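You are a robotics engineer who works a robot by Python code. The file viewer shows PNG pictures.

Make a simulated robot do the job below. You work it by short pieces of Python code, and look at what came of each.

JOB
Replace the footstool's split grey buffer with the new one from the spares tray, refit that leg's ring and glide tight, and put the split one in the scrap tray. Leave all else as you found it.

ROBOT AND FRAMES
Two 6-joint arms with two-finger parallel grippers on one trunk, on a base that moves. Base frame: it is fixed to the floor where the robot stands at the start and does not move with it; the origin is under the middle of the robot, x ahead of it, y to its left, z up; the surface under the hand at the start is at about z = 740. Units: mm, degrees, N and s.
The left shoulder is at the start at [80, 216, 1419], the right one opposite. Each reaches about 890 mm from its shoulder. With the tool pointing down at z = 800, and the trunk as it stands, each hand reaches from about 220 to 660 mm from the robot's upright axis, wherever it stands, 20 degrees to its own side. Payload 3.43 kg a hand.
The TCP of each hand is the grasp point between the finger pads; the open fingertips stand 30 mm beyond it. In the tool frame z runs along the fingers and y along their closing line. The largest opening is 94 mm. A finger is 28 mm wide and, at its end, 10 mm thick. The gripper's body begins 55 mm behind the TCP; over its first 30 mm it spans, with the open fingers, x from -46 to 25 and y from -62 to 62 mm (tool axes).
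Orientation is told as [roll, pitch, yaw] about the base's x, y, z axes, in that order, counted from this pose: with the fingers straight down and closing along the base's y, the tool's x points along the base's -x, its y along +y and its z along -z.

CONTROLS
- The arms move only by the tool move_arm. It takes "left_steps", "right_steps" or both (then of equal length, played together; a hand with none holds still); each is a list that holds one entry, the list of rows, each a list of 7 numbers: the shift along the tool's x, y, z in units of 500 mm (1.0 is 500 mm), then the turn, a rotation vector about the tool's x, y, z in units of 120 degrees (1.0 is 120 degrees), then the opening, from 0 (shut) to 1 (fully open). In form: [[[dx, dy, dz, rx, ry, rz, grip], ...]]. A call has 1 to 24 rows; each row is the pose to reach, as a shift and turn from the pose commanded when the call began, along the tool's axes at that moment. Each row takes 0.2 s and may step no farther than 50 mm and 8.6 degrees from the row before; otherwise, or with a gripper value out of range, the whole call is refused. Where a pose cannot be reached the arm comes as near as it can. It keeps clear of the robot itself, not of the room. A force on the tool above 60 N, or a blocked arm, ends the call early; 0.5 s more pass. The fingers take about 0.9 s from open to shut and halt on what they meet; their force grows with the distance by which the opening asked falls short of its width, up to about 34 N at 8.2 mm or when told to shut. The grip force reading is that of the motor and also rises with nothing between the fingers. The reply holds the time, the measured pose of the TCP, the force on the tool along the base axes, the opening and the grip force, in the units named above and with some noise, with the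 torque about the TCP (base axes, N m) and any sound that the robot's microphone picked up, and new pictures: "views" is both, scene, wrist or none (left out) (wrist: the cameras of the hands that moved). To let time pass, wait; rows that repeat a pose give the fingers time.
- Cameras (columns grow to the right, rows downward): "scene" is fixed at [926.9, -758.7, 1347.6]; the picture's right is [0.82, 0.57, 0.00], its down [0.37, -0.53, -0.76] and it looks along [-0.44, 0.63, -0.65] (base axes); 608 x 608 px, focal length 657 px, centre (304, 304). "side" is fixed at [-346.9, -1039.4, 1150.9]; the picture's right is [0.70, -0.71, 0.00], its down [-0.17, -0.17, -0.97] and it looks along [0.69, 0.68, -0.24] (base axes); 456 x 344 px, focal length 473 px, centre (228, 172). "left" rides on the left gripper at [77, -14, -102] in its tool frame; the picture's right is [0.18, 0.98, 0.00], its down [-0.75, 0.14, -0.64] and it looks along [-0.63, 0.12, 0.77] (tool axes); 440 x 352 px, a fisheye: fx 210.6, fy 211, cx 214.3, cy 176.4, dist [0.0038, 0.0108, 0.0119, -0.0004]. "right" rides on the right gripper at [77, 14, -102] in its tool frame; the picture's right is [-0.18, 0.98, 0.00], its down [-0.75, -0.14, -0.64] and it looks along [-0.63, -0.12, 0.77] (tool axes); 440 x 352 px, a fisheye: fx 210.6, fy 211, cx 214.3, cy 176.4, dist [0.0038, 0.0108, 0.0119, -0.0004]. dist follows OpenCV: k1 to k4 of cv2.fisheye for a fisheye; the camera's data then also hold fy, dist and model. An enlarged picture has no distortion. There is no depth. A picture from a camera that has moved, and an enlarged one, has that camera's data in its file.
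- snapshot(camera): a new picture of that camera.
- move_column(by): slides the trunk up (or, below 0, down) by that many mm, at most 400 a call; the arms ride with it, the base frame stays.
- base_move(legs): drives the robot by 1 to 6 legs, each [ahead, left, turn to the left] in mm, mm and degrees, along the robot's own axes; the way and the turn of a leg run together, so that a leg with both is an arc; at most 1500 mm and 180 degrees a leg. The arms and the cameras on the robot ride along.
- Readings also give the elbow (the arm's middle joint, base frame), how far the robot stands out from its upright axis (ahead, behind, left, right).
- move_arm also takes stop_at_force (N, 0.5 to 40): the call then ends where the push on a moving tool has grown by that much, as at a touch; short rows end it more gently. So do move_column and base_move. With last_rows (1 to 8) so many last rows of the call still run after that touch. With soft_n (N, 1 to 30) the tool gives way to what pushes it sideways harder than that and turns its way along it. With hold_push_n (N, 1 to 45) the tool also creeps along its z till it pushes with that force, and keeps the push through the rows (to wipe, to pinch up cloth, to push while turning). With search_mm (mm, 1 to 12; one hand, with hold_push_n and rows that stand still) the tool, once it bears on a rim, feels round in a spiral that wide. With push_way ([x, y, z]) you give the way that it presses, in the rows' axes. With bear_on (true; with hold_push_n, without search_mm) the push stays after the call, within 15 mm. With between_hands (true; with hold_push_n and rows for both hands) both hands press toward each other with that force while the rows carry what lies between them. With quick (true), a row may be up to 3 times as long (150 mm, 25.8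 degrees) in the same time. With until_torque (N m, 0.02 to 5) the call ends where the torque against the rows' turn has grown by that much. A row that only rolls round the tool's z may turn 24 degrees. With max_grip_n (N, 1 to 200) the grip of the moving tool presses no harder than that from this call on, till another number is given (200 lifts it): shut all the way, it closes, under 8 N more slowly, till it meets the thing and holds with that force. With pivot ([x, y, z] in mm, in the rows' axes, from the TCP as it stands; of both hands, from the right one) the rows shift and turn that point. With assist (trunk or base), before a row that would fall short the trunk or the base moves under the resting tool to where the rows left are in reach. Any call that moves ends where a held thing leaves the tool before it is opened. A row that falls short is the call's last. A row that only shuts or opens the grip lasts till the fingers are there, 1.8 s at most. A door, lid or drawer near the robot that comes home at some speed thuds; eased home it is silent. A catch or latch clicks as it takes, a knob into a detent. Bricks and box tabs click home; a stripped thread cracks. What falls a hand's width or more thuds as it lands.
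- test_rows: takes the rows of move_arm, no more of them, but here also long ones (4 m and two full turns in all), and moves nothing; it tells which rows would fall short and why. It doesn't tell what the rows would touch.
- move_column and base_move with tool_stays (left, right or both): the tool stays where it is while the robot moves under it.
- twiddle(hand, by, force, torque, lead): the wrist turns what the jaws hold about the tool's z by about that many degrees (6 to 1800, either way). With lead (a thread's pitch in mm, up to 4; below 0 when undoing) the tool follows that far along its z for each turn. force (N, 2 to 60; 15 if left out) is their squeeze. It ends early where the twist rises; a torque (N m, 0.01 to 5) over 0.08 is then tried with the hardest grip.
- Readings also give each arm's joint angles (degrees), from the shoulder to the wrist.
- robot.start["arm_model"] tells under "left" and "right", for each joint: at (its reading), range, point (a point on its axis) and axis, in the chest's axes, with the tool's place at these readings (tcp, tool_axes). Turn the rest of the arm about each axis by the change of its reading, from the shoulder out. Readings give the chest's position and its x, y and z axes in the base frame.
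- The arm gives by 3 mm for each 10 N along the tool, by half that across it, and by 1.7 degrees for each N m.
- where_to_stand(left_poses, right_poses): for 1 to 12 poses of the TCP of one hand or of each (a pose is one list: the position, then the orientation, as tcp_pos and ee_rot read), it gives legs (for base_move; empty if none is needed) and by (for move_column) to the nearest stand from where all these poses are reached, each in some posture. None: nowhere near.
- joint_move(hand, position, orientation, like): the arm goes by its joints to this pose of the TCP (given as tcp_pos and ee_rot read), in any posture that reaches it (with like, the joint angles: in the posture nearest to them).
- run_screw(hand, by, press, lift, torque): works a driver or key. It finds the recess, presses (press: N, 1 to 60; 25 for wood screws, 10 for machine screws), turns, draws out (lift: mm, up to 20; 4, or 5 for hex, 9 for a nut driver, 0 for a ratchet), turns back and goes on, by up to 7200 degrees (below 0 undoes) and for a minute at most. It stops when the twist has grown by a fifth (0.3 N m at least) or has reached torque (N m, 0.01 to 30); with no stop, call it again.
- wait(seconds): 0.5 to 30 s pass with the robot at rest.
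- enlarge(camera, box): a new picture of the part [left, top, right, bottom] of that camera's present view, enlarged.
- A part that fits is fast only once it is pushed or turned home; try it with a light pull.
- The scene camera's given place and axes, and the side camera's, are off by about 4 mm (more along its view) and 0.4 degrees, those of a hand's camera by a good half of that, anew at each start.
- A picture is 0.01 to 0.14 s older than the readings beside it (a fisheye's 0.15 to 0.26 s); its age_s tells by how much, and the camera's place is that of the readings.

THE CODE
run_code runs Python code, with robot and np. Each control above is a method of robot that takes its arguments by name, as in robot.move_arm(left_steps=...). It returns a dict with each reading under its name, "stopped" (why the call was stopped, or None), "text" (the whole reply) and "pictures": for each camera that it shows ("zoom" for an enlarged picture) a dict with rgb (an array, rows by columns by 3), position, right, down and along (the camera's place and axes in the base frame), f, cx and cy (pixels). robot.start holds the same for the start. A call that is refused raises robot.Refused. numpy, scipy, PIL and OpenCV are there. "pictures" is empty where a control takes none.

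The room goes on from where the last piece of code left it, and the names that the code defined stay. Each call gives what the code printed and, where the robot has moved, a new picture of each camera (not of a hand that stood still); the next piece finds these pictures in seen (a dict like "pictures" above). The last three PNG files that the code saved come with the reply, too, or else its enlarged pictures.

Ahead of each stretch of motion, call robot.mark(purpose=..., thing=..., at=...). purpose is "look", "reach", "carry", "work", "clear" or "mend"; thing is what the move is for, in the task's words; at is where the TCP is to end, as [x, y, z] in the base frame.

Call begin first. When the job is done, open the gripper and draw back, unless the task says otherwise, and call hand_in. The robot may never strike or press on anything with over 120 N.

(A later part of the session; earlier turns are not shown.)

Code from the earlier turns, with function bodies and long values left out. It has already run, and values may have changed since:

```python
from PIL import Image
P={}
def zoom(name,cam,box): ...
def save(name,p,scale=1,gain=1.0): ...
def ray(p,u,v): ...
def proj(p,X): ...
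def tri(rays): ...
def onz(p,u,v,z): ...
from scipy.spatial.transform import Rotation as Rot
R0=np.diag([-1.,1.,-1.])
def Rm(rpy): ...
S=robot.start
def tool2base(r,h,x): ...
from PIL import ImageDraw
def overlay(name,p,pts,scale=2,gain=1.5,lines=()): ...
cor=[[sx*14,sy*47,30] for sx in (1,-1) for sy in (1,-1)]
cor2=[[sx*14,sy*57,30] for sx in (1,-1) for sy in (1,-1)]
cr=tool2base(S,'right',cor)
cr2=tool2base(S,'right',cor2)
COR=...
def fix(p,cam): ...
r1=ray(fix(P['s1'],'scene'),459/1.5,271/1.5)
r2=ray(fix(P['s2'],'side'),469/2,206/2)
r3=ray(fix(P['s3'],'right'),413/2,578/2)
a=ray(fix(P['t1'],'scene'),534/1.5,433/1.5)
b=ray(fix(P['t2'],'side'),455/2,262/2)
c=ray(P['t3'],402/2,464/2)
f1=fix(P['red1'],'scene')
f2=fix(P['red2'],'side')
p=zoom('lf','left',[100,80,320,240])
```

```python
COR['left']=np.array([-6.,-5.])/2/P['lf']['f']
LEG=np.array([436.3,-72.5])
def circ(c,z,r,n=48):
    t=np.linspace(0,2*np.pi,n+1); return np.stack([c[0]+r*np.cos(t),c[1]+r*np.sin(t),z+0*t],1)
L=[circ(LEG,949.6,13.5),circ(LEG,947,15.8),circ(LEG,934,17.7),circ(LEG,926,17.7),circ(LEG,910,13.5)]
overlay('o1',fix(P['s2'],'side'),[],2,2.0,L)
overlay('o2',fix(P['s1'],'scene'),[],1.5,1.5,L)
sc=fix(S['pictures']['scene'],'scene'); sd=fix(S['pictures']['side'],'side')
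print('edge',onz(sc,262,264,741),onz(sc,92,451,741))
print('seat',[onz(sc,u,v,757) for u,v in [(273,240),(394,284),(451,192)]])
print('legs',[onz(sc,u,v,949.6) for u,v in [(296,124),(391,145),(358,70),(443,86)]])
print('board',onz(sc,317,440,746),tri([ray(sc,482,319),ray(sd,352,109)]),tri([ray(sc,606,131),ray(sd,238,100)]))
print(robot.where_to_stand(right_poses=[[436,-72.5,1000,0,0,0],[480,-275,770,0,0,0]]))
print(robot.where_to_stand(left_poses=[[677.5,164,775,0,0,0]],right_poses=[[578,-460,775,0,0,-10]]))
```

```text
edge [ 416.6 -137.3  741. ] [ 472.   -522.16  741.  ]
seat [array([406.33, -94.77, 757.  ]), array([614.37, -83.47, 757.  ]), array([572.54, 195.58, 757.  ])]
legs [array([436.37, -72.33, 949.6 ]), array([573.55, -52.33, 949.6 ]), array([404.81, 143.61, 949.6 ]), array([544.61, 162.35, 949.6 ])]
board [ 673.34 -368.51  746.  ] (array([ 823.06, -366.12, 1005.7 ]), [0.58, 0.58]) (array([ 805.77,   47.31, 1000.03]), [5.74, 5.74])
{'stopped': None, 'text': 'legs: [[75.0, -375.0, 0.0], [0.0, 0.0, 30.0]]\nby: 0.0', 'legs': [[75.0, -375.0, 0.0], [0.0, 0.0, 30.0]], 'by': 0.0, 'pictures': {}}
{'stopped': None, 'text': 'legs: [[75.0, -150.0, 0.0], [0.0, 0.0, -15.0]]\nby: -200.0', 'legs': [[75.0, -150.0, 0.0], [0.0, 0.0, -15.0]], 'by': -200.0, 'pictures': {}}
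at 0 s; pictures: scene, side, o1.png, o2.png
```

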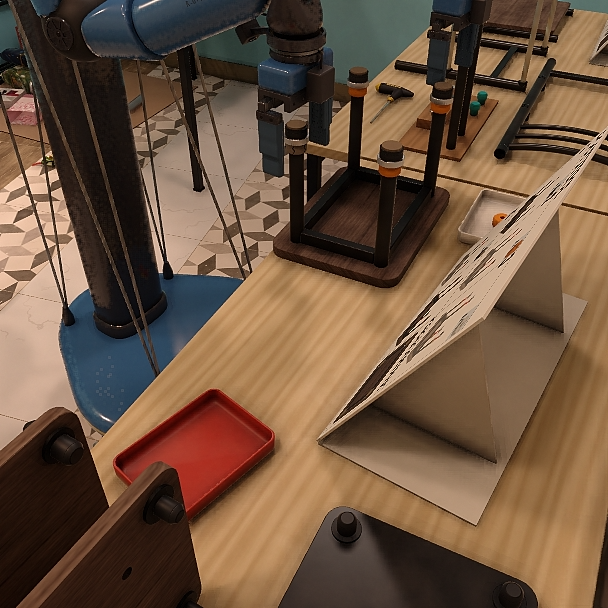

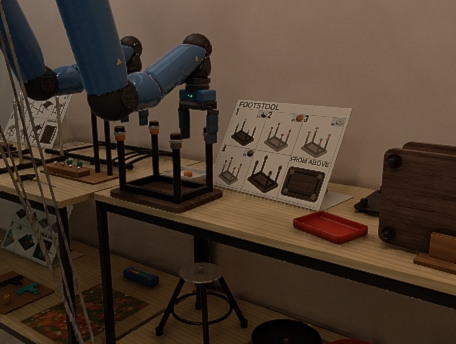

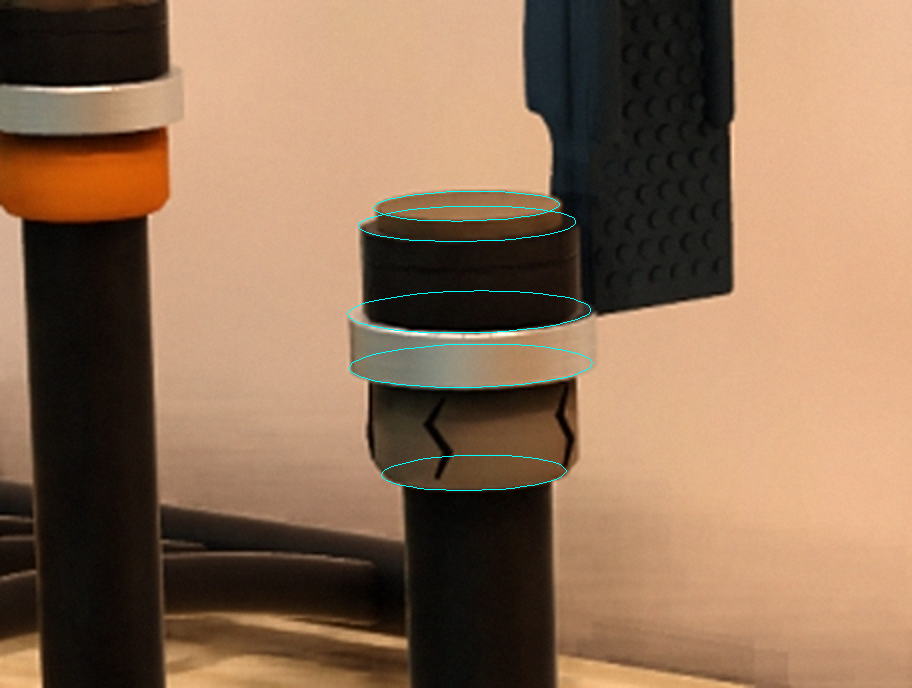

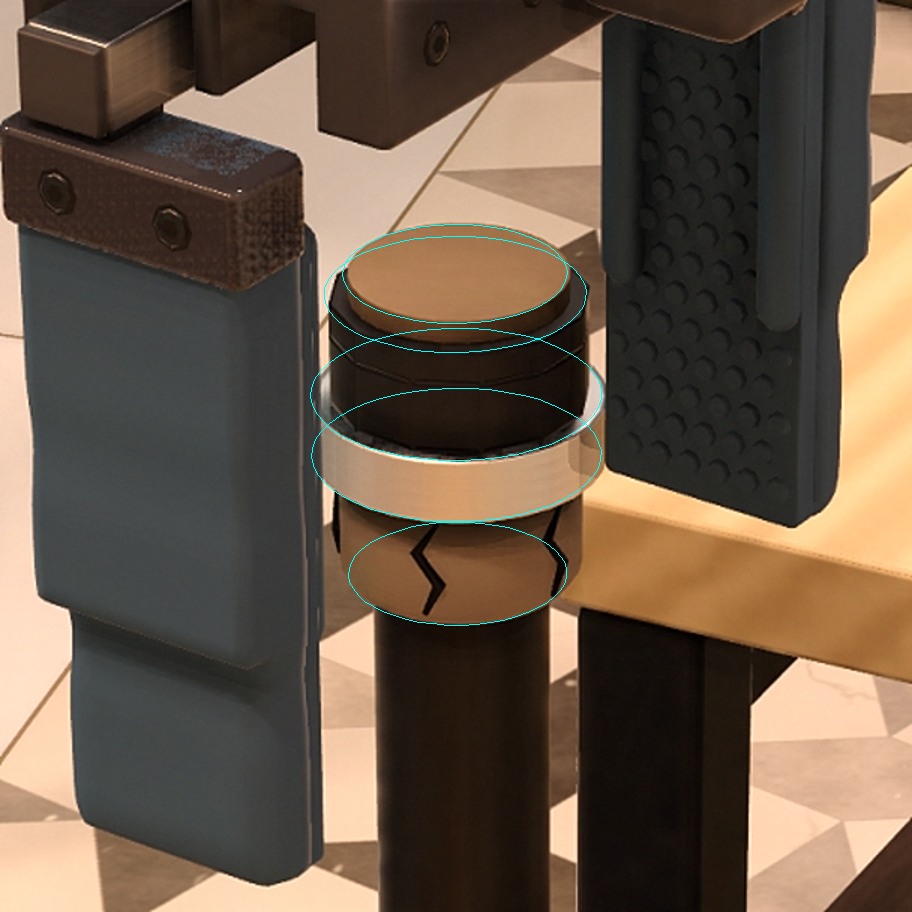

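```python
from scipy.spatial.transform import Slerp
ST=dict(S)
def upd(r):
    global ST
    ST={**ST,**{k:v for k,v in r.items() if k not in('pictures',)}}
    return r
def show(r,hs=('right',)):
    for h in hs:
        print(h,'pos',r[h+'_tcp_pos'],'rot',r[h+'_ee_rot'],'F',r[h+'_ft_force'],'T',r[h+'_torque'],'w',r[h+'_width'],'gf',r[h+'_gripper_force'],'q',r[h+'_joint angles'])
    print('t',r['clock'],'stopped',r['stopped'],'chest',r['chest position'])
def row(h,pos,rpy,g,base=None):
    p0,R_0=base if base is not None else (np.array(ST[h+'_tcp_pos'],float),Rm(ST[h+'_ee_rot']))
    R1=Rm(rpy) if np.ndim(rpy)==1 else rpy
    d=R_0.T@(np.asarray(pos,float)-p0)/500
    rv=np.degrees(Rot.from_matrix(R_0.T@R1).as_rotvec())/120
    return [float(x) for x in list(d)+list(rv)+[np.clip(g,0,1)]]
def smooth_path(pts,rad=40):
    pts=[np.asarray(p,float) for p in pts]; out=[pts[0]]
    for a,b,c in zip(pts[:-2],pts[1:-1],pts[2:]):
        la,lc=np.linalg.norm(b-a),np.linalg.norm(c-b)
        ra=min(rad,la*(0.5 if a is not pts[0] else 0.7)); rc=min(rad,lc*(0.5 if c is not pts[-1] else 0.7))
        A=b+(a-b)/la*ra; C=b+(c-b)/lc*rc
        for t in np.linspace(0,1,12): out.append((1-t)**2*A+2*t*(1-t)*b+t*t*C)
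    out.append(pts[-1]); return np.array(out)
def path(h,pts,rpy,g0,g1=None,n=None,vmax=42,rad=40,rw=(0,1),gw=(0,1)):
    p0=np.array(ST[h+'_tcp_pos'],float); R_0=Rm(ST[h+'_ee_rot']); R1=Rm(rpy)
    if g1 is None: g1=g0
    Q=smooth_path([p0]+list(pts),rad); s=np.r_[0,np.cumsum(np.linalg.norm(np.diff(Q,axis=0),axis=1))]
    ang=np.degrees(Rot.from_matrix(R_0.T@R1).magnitude())
    if n is None: n=int(max(3,np.ceil(1.5*s[-1]/vmax),np.ceil(1.5*ang/8.0/(rw[1]-rw[0]))))
    sl=Slerp([0,1],Rot.from_matrix([R_0,R1])); rows=[]
    for i in range(1,n+1):
        t=i/n; u=3*t*t-2*t**3
        pos=np.array([np.interp(u*s[-1],s,Q[:,k]) for k in range(3)])
        tr=np.clip((t-rw[0])/(rw[1]-rw[0]),0,1); tr=3*tr*tr-2*tr**3
        tg=np.clip((t-gw[0])/(gw[1]-gw[0]),0,1)
        rows.append(row(h,pos,sl(tr).as_matrix(),g0+(g1-g0)*tg))
    return rows
def move(h,rows,**kw):
    r=upd(robot.move_arm(**{h+'_steps':[rows]},**kw)); show(r,(h,)); return r
def test(h,poses,dz=0):
    for pos,rpy in poses:
        t=robot.test_rows(**{h+'_steps':[[row(h,np.array(pos)-[0,0,dz],rpy,1)]]}); print(h,pos,dz,'->',t['text'])
test('right',[([436.3,-72.5,1000],[0,0,0]),([436.3,-72.5,940],[0,0,0]),([520,-270,770],[0,0,0]),([515,-195,770],[0,0,0])],dz=50)
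test('right',[([575,-455,775],[0,0,-10])],dz=-130)
test('left',[([677.5,164,775],[0,0,0])],dz=-130)
test('left',[([436.3,-72.5,1000],[0,0,-30])],dz=50)
```

```text
right [436.3, -72.5, 1000] 50 -> every row is in reach
right [436.3, -72.5, 940] 50 -> every row is in reach
right [520, -270, 770] 50 -> every row is in reach
right [515, -195, 770] 50 -> every row is in reach
right [575, -455, 775] -130 -> every row is in reach
left [677.5, 164, 775] -130 -> every row is in reach
left [436.3, -72.5, 1000] 50 -> left hand would fall short: row 1 (row 1: the arm would meet the other arm; short by 29.0 mm and 3.0 degrees; no clear posture reaches the last pose from here; it does with the base 100.0 mm ahead and 0.0 to the left; it does with the tool turned by [-13.0, 7.0, 0.0] degrees about the base axes; with assist the robot looks for a place from which the rows are in reach)
at 0 s; pictures: scene, side
```

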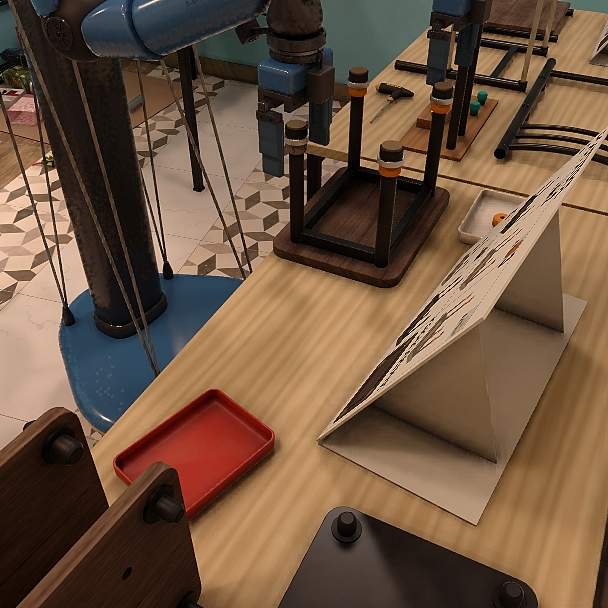

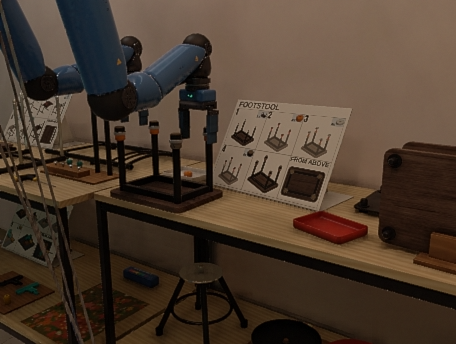

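```python
LEG=np.array([436.5,-72.4])
robot.mark(purpose="reach",thing="glide of the leg with the split buffer",at=[436.5,-72.4,965.6])
r=upd(robot.move_column(by=50)); show(r,('right','left'))
rows=path('right',[[*LEG,1000],[*LEG,965.6]],[0,0,0],1.0,0.53,n=7,rad=22,gw=(0,0.7))
r=move('right',rows)
p=zoom('a1','scene',[256,85,336,165]); overlay('a1',fix(p,'scene'),tool2base(r,'right',[[sx*14,sy*r['right_width']/2,30] for sx in(1,-1) for sy in (1,-1)]),1.5,1.8)
p=zoom('a2','side',[150,118,200,156]); overlay('a2',fix(p,'side'),tool2base(r,'right',[[sx*14,sy*r['right_width']/2,30] for sx in(1,-1) for sy in (1,-1)]),2,2.3)
p=zoom('a3','right',[160,100,280,220]); overlay('a3',fix(p,'right'),tool2base(r,'right',[[sx*14,sy*r['right_width']/2,30] for sx in(1,-1) for sy in (1,-1)]),2,1.5,[circ(LEG,949.6,13.5)])
```

```text
right pos [472.4, -121.2, 1009.2] rot [0.1, 0.1, 0.0] F [-0.1, 0.7, 0.7] T [-0.01, 0.0, -0.02] w 93.9 gf 0.1 q [-13.5, 9.9, 0.0, 104.4, 0.0, -114.3, 13.5]
left pos [521.3, 241.6, 1015.9] rot [0.0, 0.1, 0.0] F [-0.6, 0.7, 0.5] T [0.0, 0.02, 0.0] w 93.7 gf 0.0 q [3.2, 15.8, 0.0, 97.4, 0.0, -113.2, -3.2]
t 1.2 stopped None chest [0.5, -1.0, 1469.4]
right pos [436.6, -72.8, 965.4] rot [-0.2, -0.1, 0.0] F [0.0, 0.8, 0.3] T [0.0, 0.04, -0.01] w 50.3 gf 0.1 q [-21.8, 5.3, 0.0, 102.3, -0.2, -107.6, 21.8]
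t 3.0 stopped None chest [-0.0, -1.1, 1469.4]
at 3 s; pictures: scene, right, left, side, a1.png, a2.png, a3.png
```

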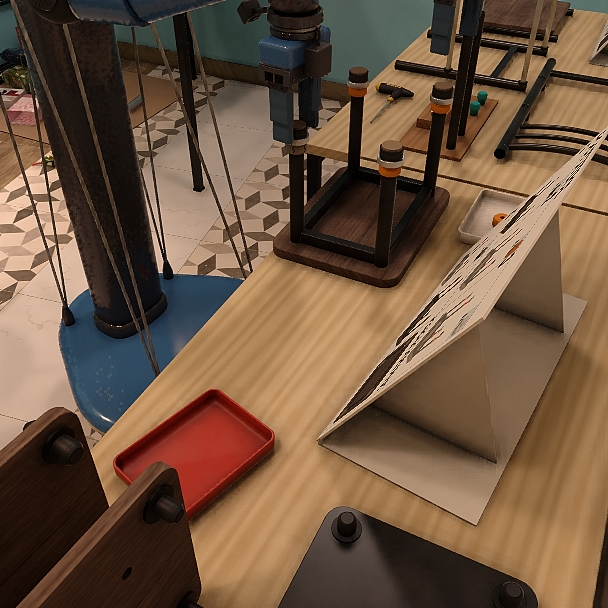

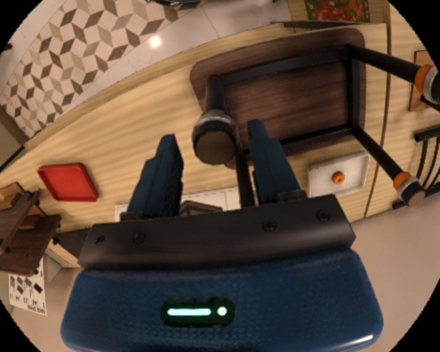

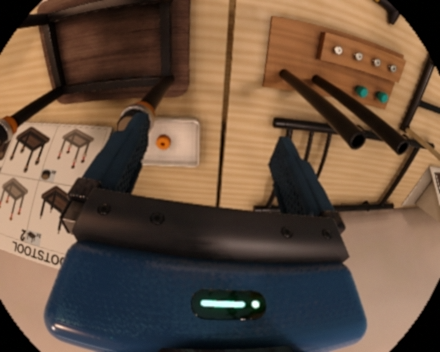

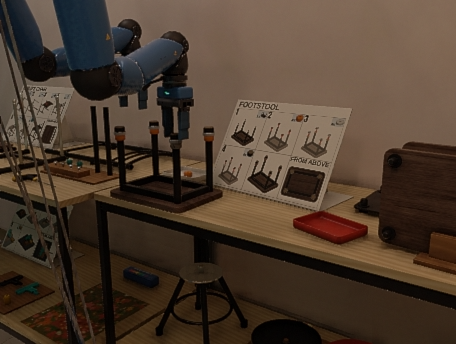

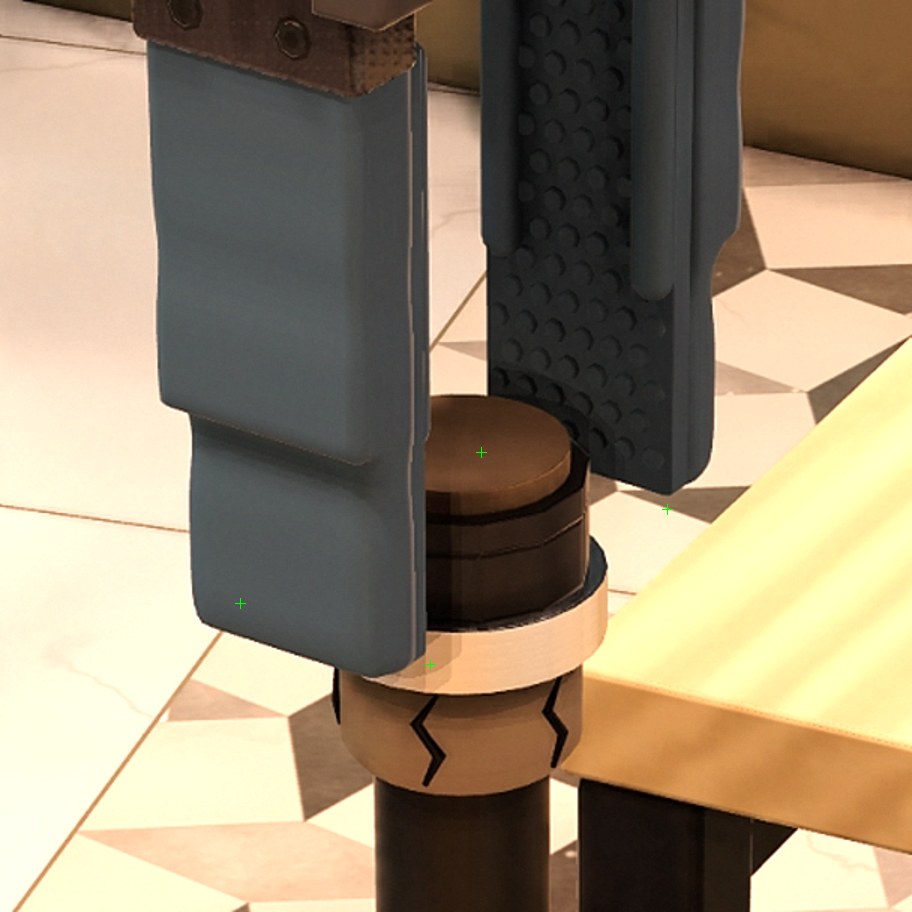

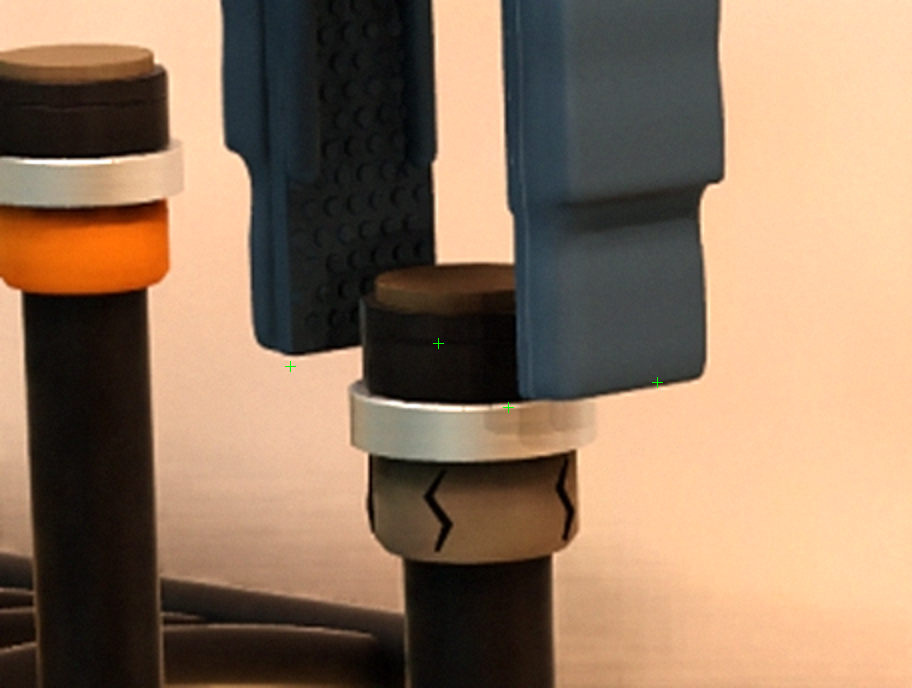

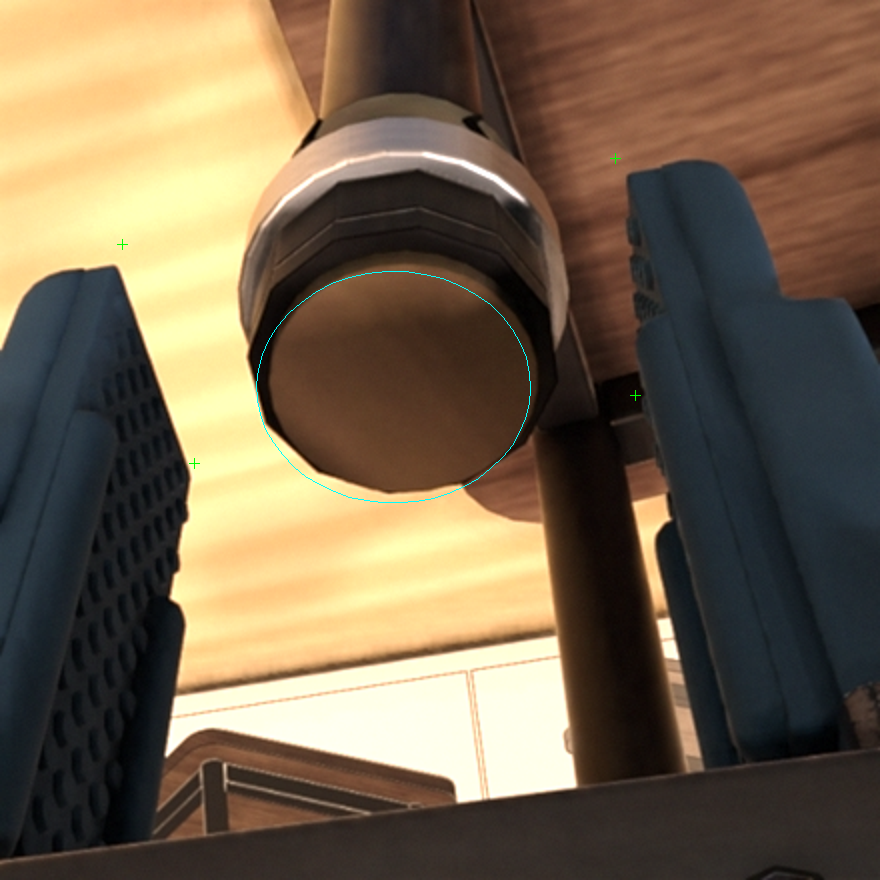

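```python
r=robot.snapshot(camera='right'); print(r.keys(), r['text'])
A=[]
for i in range(8):
    q=robot.snapshot(camera='right')['pictures']['right']; A.append(np.r_[q['position'],q['along']*100,q['right']*100])
A=np.array(A); print(A); print(A.mean(0),A.std(0))
print(P['a3']['position'],P['rf']['position'],P['s3']['position'],S['pictures']['right']['position'], tool2base(S,'right',[77,14,-102]),tool2base(ST,'right',[77,14,-102]))
```

```text
dict_keys(['stopped', 'text', 'taken', 'pictures']) taken
[[ 359.9   -59.   1069.2    63.11  -12.07  -76.63   18.34   98.3    -0.38]
 [ 359.9   -59.   1069.2    63.11  -12.07  -76.63   18.34   98.3    -0.38]
 [ 359.9   -59.   1069.2    63.11  -12.07  -76.63   18.34   98.3    -0.38]
 [ 359.9   -59.   1069.2    63.11  -12.07  -76.63   18.34   98.3    -0.38]
 [ 359.9   -59.   1069.2    63.11  -12.07  -76.63   18.34   98.3    -0.38]
 [ 359.9   -59.   1069.2    63.11  -12.07  -76.63   18.34   98.3    -0.38]
 [ 359.9   -59.   1069.2    63.11  -12.07  -76.63   18.34   98.3    -0.38]
 [ 359.9   -59.   1069.2    63.11  -12.07  -76.63   18.34   98.3    -0.38]]
[ 359.9   -59.   1069.2    63.11  -12.07  -76.63   18.34   98.3    -0.38] [0. 0. 0. 0. 0. 0. 0. 0. 0.]
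[ 359.9  -59.  1069.2] [ 395.6 -107.8 1061.8] [ 395.6 -107.8 1061.8] [ 395.6 -107.8 1061.8] [ 395.98 -107.28 1063.36] [ 359.42  -58.44 1067.22]
at 3 s; pictures: none, as the robot has not moved
```

```python
COR['scene']=COR['scene']+[0,0.0011]; COR['side']=COR['side']+[0,0.00101]
ZG,ZRT,ZRB,ZB=948.3,932.7,924.7,908.7
CMD={'right':(np.array([436.6,-73.2,966.2]),Rm([0,0,0])),'left':(np.array([520.3,240.3,1016.0]),Rm([0,0,0]))}
def row(h,pos,rpy,g):
    p0,R_0=CMD[h]
    R1=Rm(rpy) if np.ndim(rpy)==1 else rpy
    d=R_0.T@(np.asarray(pos,float)-p0)/500
    rv=np.degrees(Rot.from_matrix(R_0.T@R1).as_rotvec())/120
    return [float(x) for x in list(d)+list(rv)+[np.clip(g,0,1)]]
def path(h,pts,rpy,g0,g1=None,n=None,vmax=42,rad=40,rw=(0,1),gw=(0,1)):
    p0,R_0=CMD[h]; R1=Rm(rpy)
    if g1 is None: g1=g0
    Q=smooth_path([p0]+list(pts),rad); s=np.r_[0,np.cumsum(np.linalg.norm(np.diff(Q,axis=0),axis=1))]
    ang=np.degrees(Rot.from_matrix(R_0.T@R1).magnitude())
    if n is None: n=int(max(3,np.ceil(1.5*s[-1]/vmax),np.ceil(1.5*ang/8.0/(rw[1]-rw[0]))))
    sl=Slerp([0,1],Rot.from_matrix([R_0,R1])); rows=[]
    for i in range(1,n+1):
        t=i/n; u=3*t*t-2*t**3
        pos=np.array([np.interp(u*s[-1],s,Q[:,k]) for k in range(3)])
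        tr=np.clip((t-rw[0])/(rw[1]-rw[0]),0,1); tr=3*tr*tr-2*tr**3
        tg=np.clip((t-gw[0])/(gw[1]-gw[0]),0,1)
        rows.append(row(h,pos,sl(tr).as_matrix(),g0+(g1-g0)*tg))
    return rows
def adv(h,rw):
    p0,R_0=CMD[h]; CMD[h]=(p0+R_0@np.array(rw[:3])*500,R_0@Rot.from_rotvec(np.radians(np.array(rw[3:6])*120)).as_matrix())
def resync(h,r): CMD[h]=(np.array(r[h+'_tcp_pos'],float),Rm(r[h+'_ee_rot']))
def move2(d,**kw):
    r=upd(robot.move_arm(**{h+'_steps':[rows] for h,rows in d.items()},**kw))
    for h,rows in d.items():
        if r['stopped'] or 'hold_push_n' in kw or 'soft_n' in kw: resync(h,r)
        else: adv(h,rows[-1])
        print(h,'cmd',CMD[h][0])
    show(r,tuple(d)); 
    extra=[l for l in r['text'].split('\n') if not any(l.startswith(k) for k in('left_','right_','clock','trunk','robot x','stands','chest'))]
    if extra: print(extra)
    return r
def move(h,rows,**kw): return move2({h:rows},**kw)
def look(tag,hand='right',box=[160,100,280,220]):
    p=zoom(tag+'1','scene',[256,85,336,165]); save('v1',p,1.5,1.8)
    p=zoom(tag+'2','side',[150,118,200,156]); save('v2',p,2,2.3)
    if hand: p=zoom(tag+'3',hand,box); save('v3',p,2,1.5)
robot.mark(purpose="reach",thing="glide",at=[*LEG,964.2])
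G=[*LEG,964.2]
r=move('right',[row('right',G,[0,0,0],0.42),row('right',G,[0,0,0],0.0)])
robot.mark(purpose="work",thing="glide (unscrew)",at=G)
r=move('right',[row('right',G,[0,0,a],0.0) for a in (2,5,9,13,17,20)],until_torque=0.6)
look('c')
```

```text
right cmd [436.5 -72.4 964.2]
right pos [434.6, -72.0, 964.5] rot [-0.1, -0.1, 0.0] F [-1.0, -0.7, 0.5] T [0.11, 0.04, 0.02] w 30.3 gf 33.4 q [-22.0, 5.1, 0.0, 102.1, -0.1, -107.3, 21.9]
t 4.0 stopped None chest [-0.2, 1.0, 1468.1]
["right joints allow a turn about the tool's z of: [150.0, -190.0]"]
right cmd [436.5 -72.4 964.2]
right pos [434.6, -72.3, 964.6] rot [-0.2, 0.1, 19.6] F [-0.8, -4.5, 0.6] T [0.06, -0.01, -0.15] w 30.3 gf 33.8 q [-22.0, 5.1, 0.0, 102.1, -0.2, -107.3, 2.4]
t 5.5 stopped None chest [-0.4, 0.5, 1468.1]
["right joints allow a turn about the tool's z of: [170.0, -170.0]"]
at 6 s; pictures: scene, right, side, v1.png, v2.png, v3.png
```

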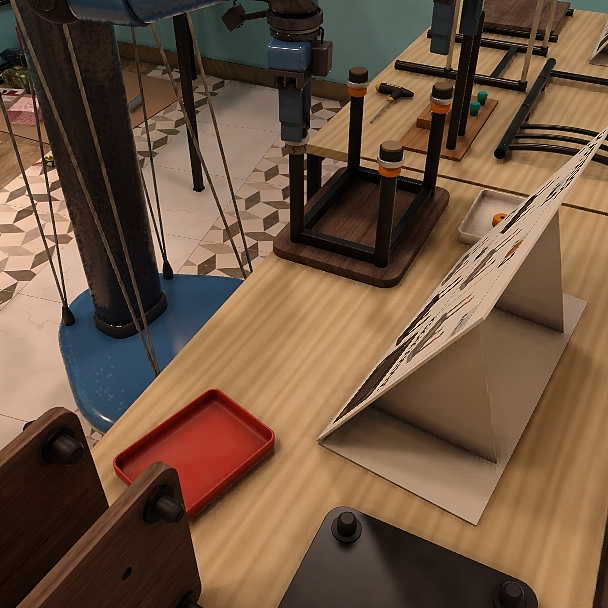

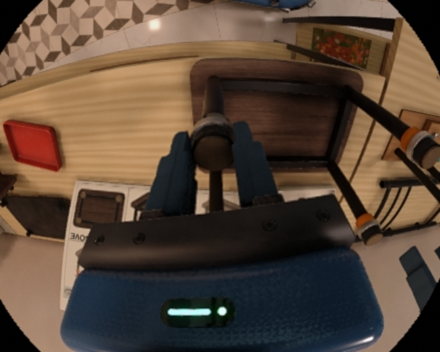

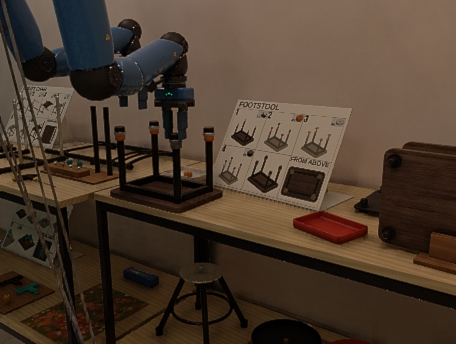

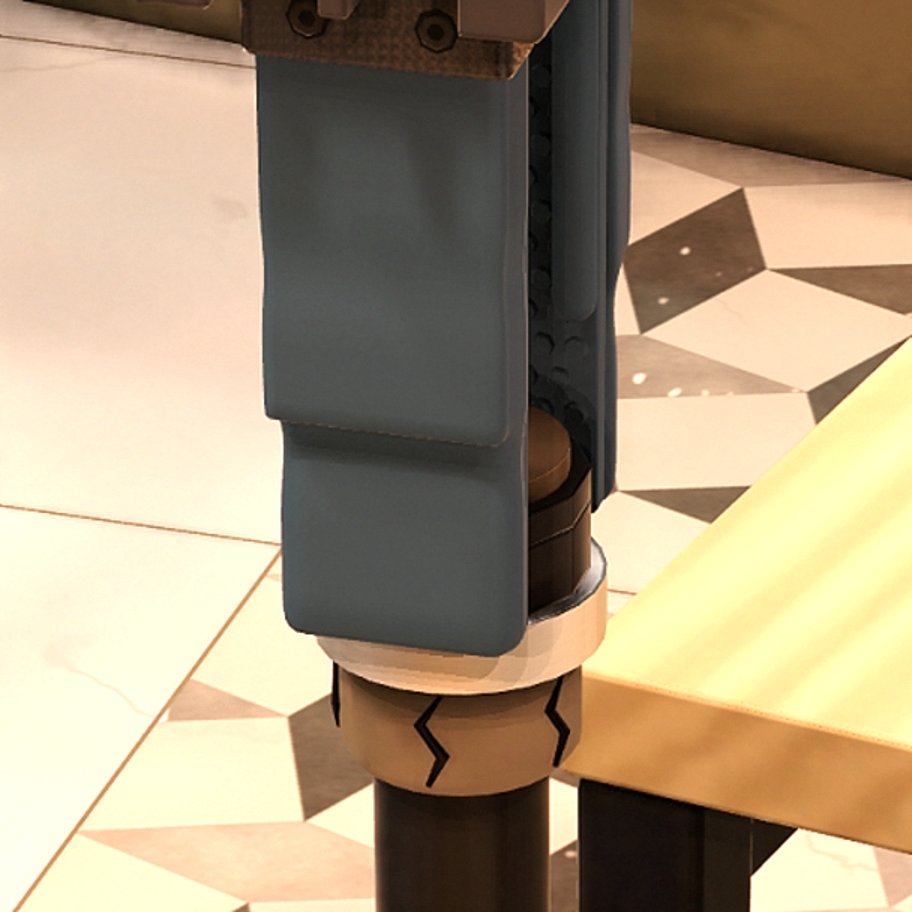

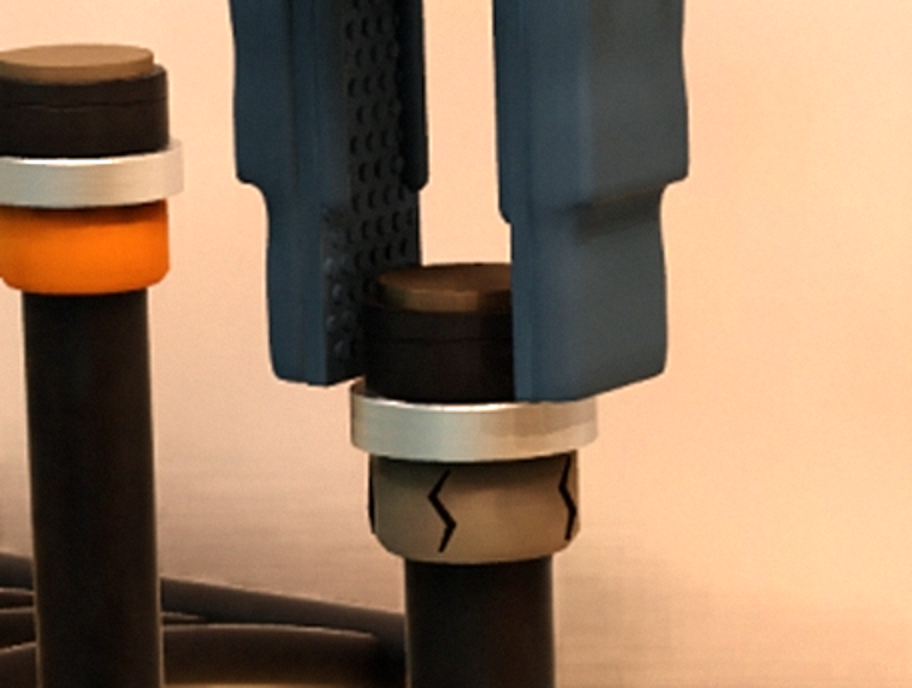

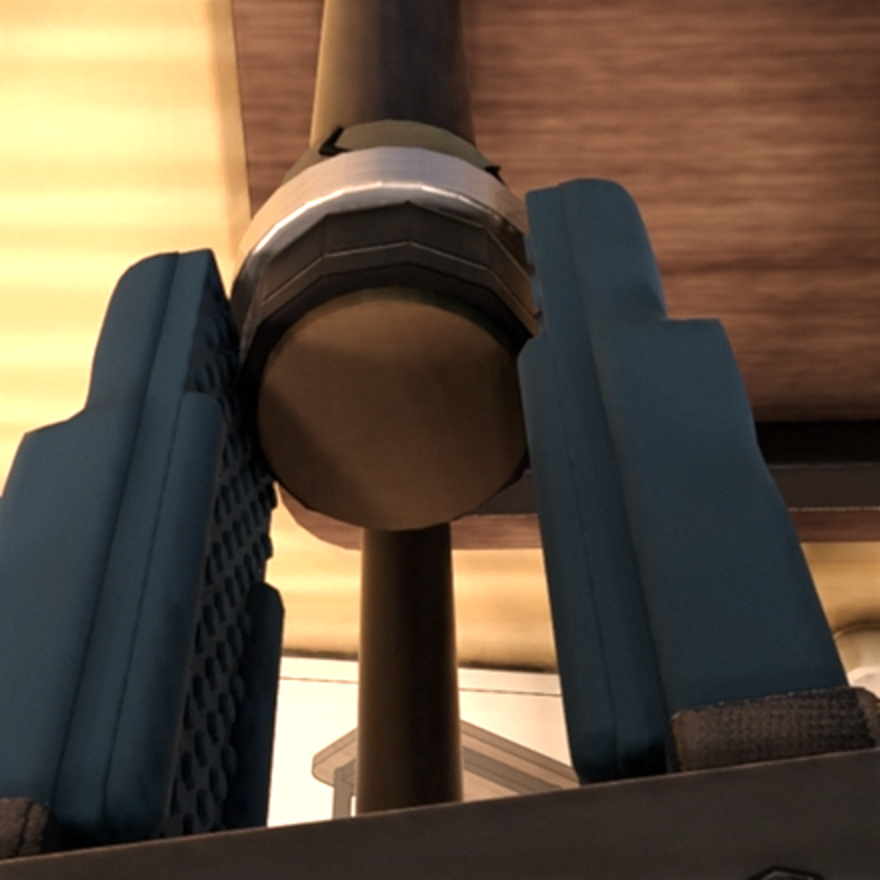

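```python
robot.mark(purpose="work",thing="glide (unscrew)",at=[*LEG,966])
r=move('right',[row('right',[LEG[0]+1.0*t,LEG[1],964.2+0.15*t],[0,0,20+40*t],0.0) for t in (0.2,0.5,0.8,1.0)])
r=upd(robot.twiddle(hand='right',by=-360,force=20,lead=-1.25)); print(r['text'])
look('d')
```

```text
right cmd [437.5  -72.4  964.35]
right pos [436.6, -73.0, 965.2] rot [-0.3, 0.2, 59.9] F [-4.5, -3.3, 0.6] T [-0.02, -0.16, -0.09] w 30.3 gf 33.6 q [-22.0, 5.1, 0.0, 102.1, -0.4, -107.2, -38.0]
t 6.7 stopped None chest [-1.3, -1.7, 1469.3]
["right joints allow a turn about the tool's z of: [210.0, -130.0]"]
clock: 39.8
left_tcp_pos: [519.3, 240.4, 1015.4]
left_ee_rot: [0.0, 0.0, 0.0]
left_ft_force: [0.1, 0.4, -0.5]
left_mean force: [-0.05, -0.09, -0.01]
left_torque: [-0.02, -0.03, 0.01]
left_width: 93.7
left_gripper_force: 0.1
left_joint angles: [3.2, 15.8, 0.0, 97.4, 0.0, -113.3, -3.2]
left_elbow: [213.8, 221.6, 1127.1]
right_tcp_pos: [436.4, -73.6, 965.1]
right_ee_rot: [-0.6, 0.0, 59.9]
right_ft_force: [0.1, -0.5, 0.5]
right_mean force: [-0.41, 0.08, 0.35]
right_torque: [0.02, 0.01, -0.03]
right_width: 47.5
right_gripper_force: 0.1
right_joint angles: [-22.2, 5.0, 0.0, 102.5, -0.5, -107.1, -37.9]
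right_elbow: [143.9, -190.0, 1110.5]
trunk travel left (down, up): [-800.0, 40.0]
robot x, y, heading: [-0.2, -0.3, 0.1]
stands out: [566.0, 332.0, 305.0, 307.0]
chest position: [0.9, 1.3, 1468.2]
chest axes: [[1.0, 0.0, -0.0003], [0.0, 1.0, 0.0], [0.0003, 0.0, 1.0]]
fingers rolled: -360.0
strokes: 4
at 40 s; pictures: scene, right, side, v1.png, v2.png, v3.png
```

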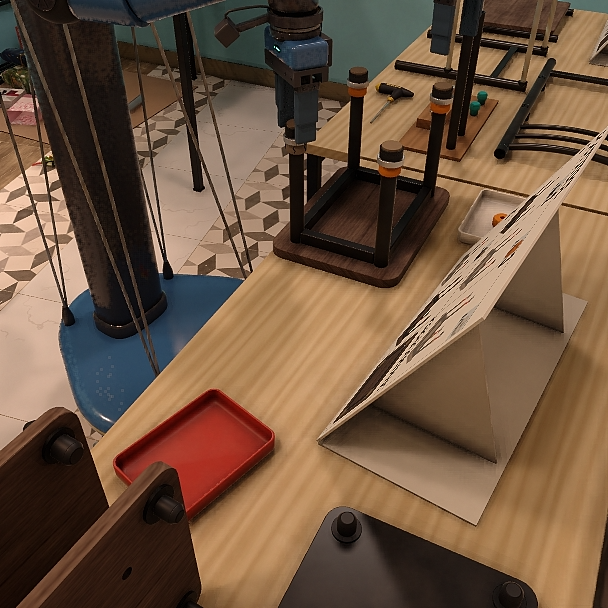

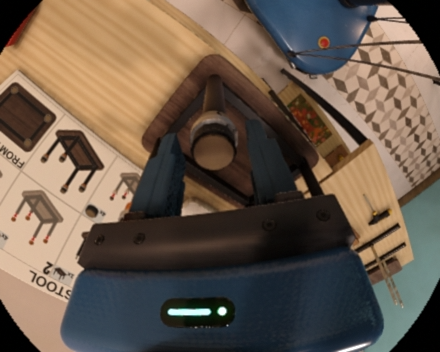

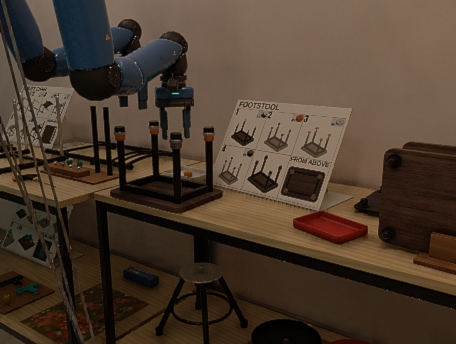

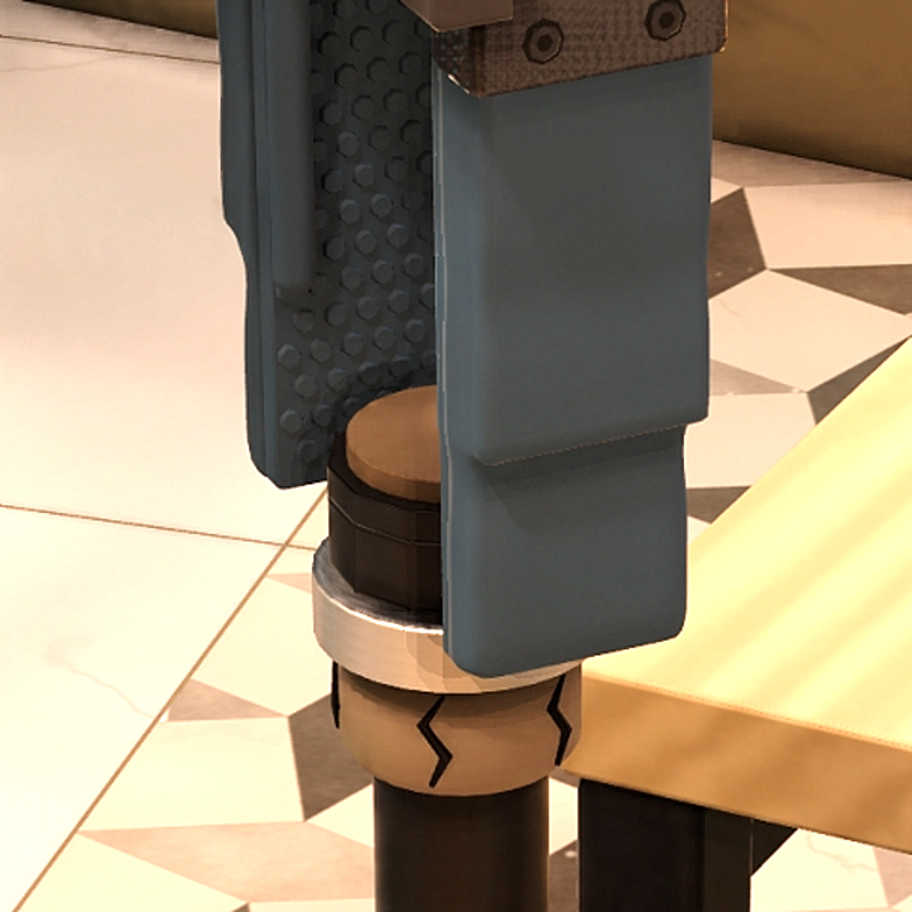

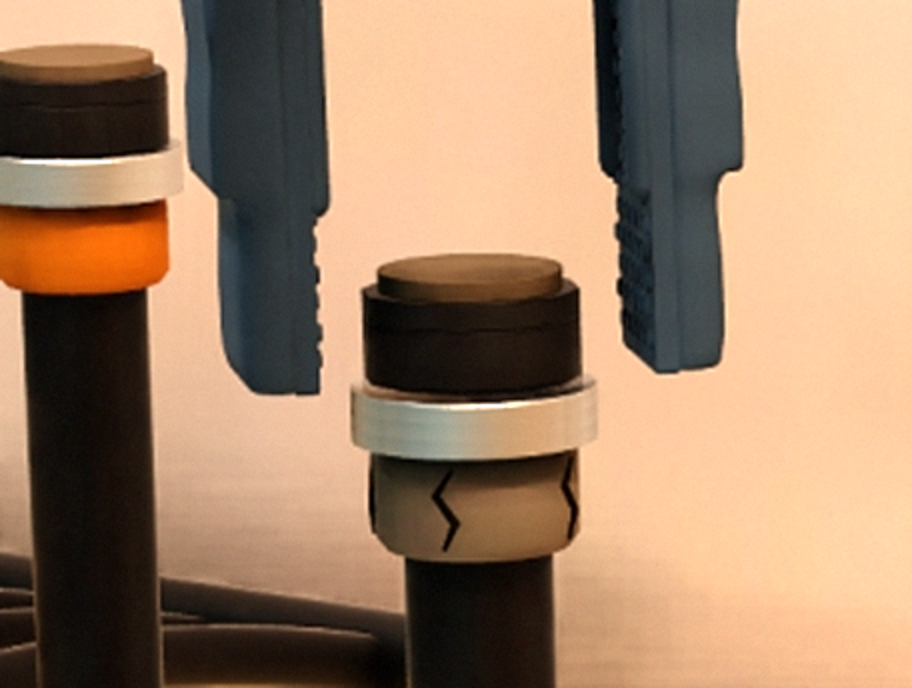

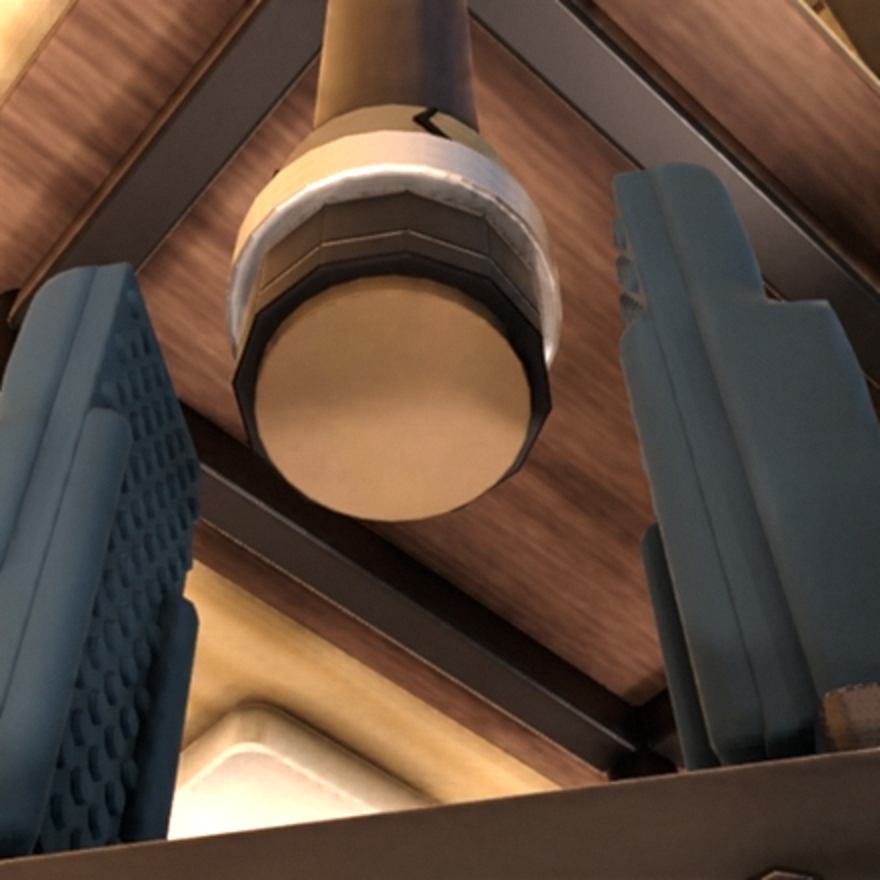

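```python
robot.mark(purpose="work",thing="glide (unscrew)",at=[*LEG,972])
r=upd(robot.twiddle(hand='right',by=-1800,force=20,lead=-1.25)); show(r); print(r['text'].split('chest axes')[1])
look('e')
```

```text
right pos [436.3, -73.0, 969.0] rot [-0.3, 0.4, 170.4] F [0.5, -0.6, 0.3] T [0.01, 0.0, 0.04] w 47.5 gf 0.1 q [-21.9, 5.1, 0.0, 103.1, -0.1, -107.7, -148.5]
t 101.4 stopped None chest [0.9, 1.3, 1468.2]
: [[1.0, 0.0, -0.0003], [0.0, 1.0, 0.0], [0.0003, 0.0, 1.0]]
fingers rolled: -830.0
strokes: 6
at 101 s; pictures: scene, right, side, v1.png, v2.png, v3.png
```

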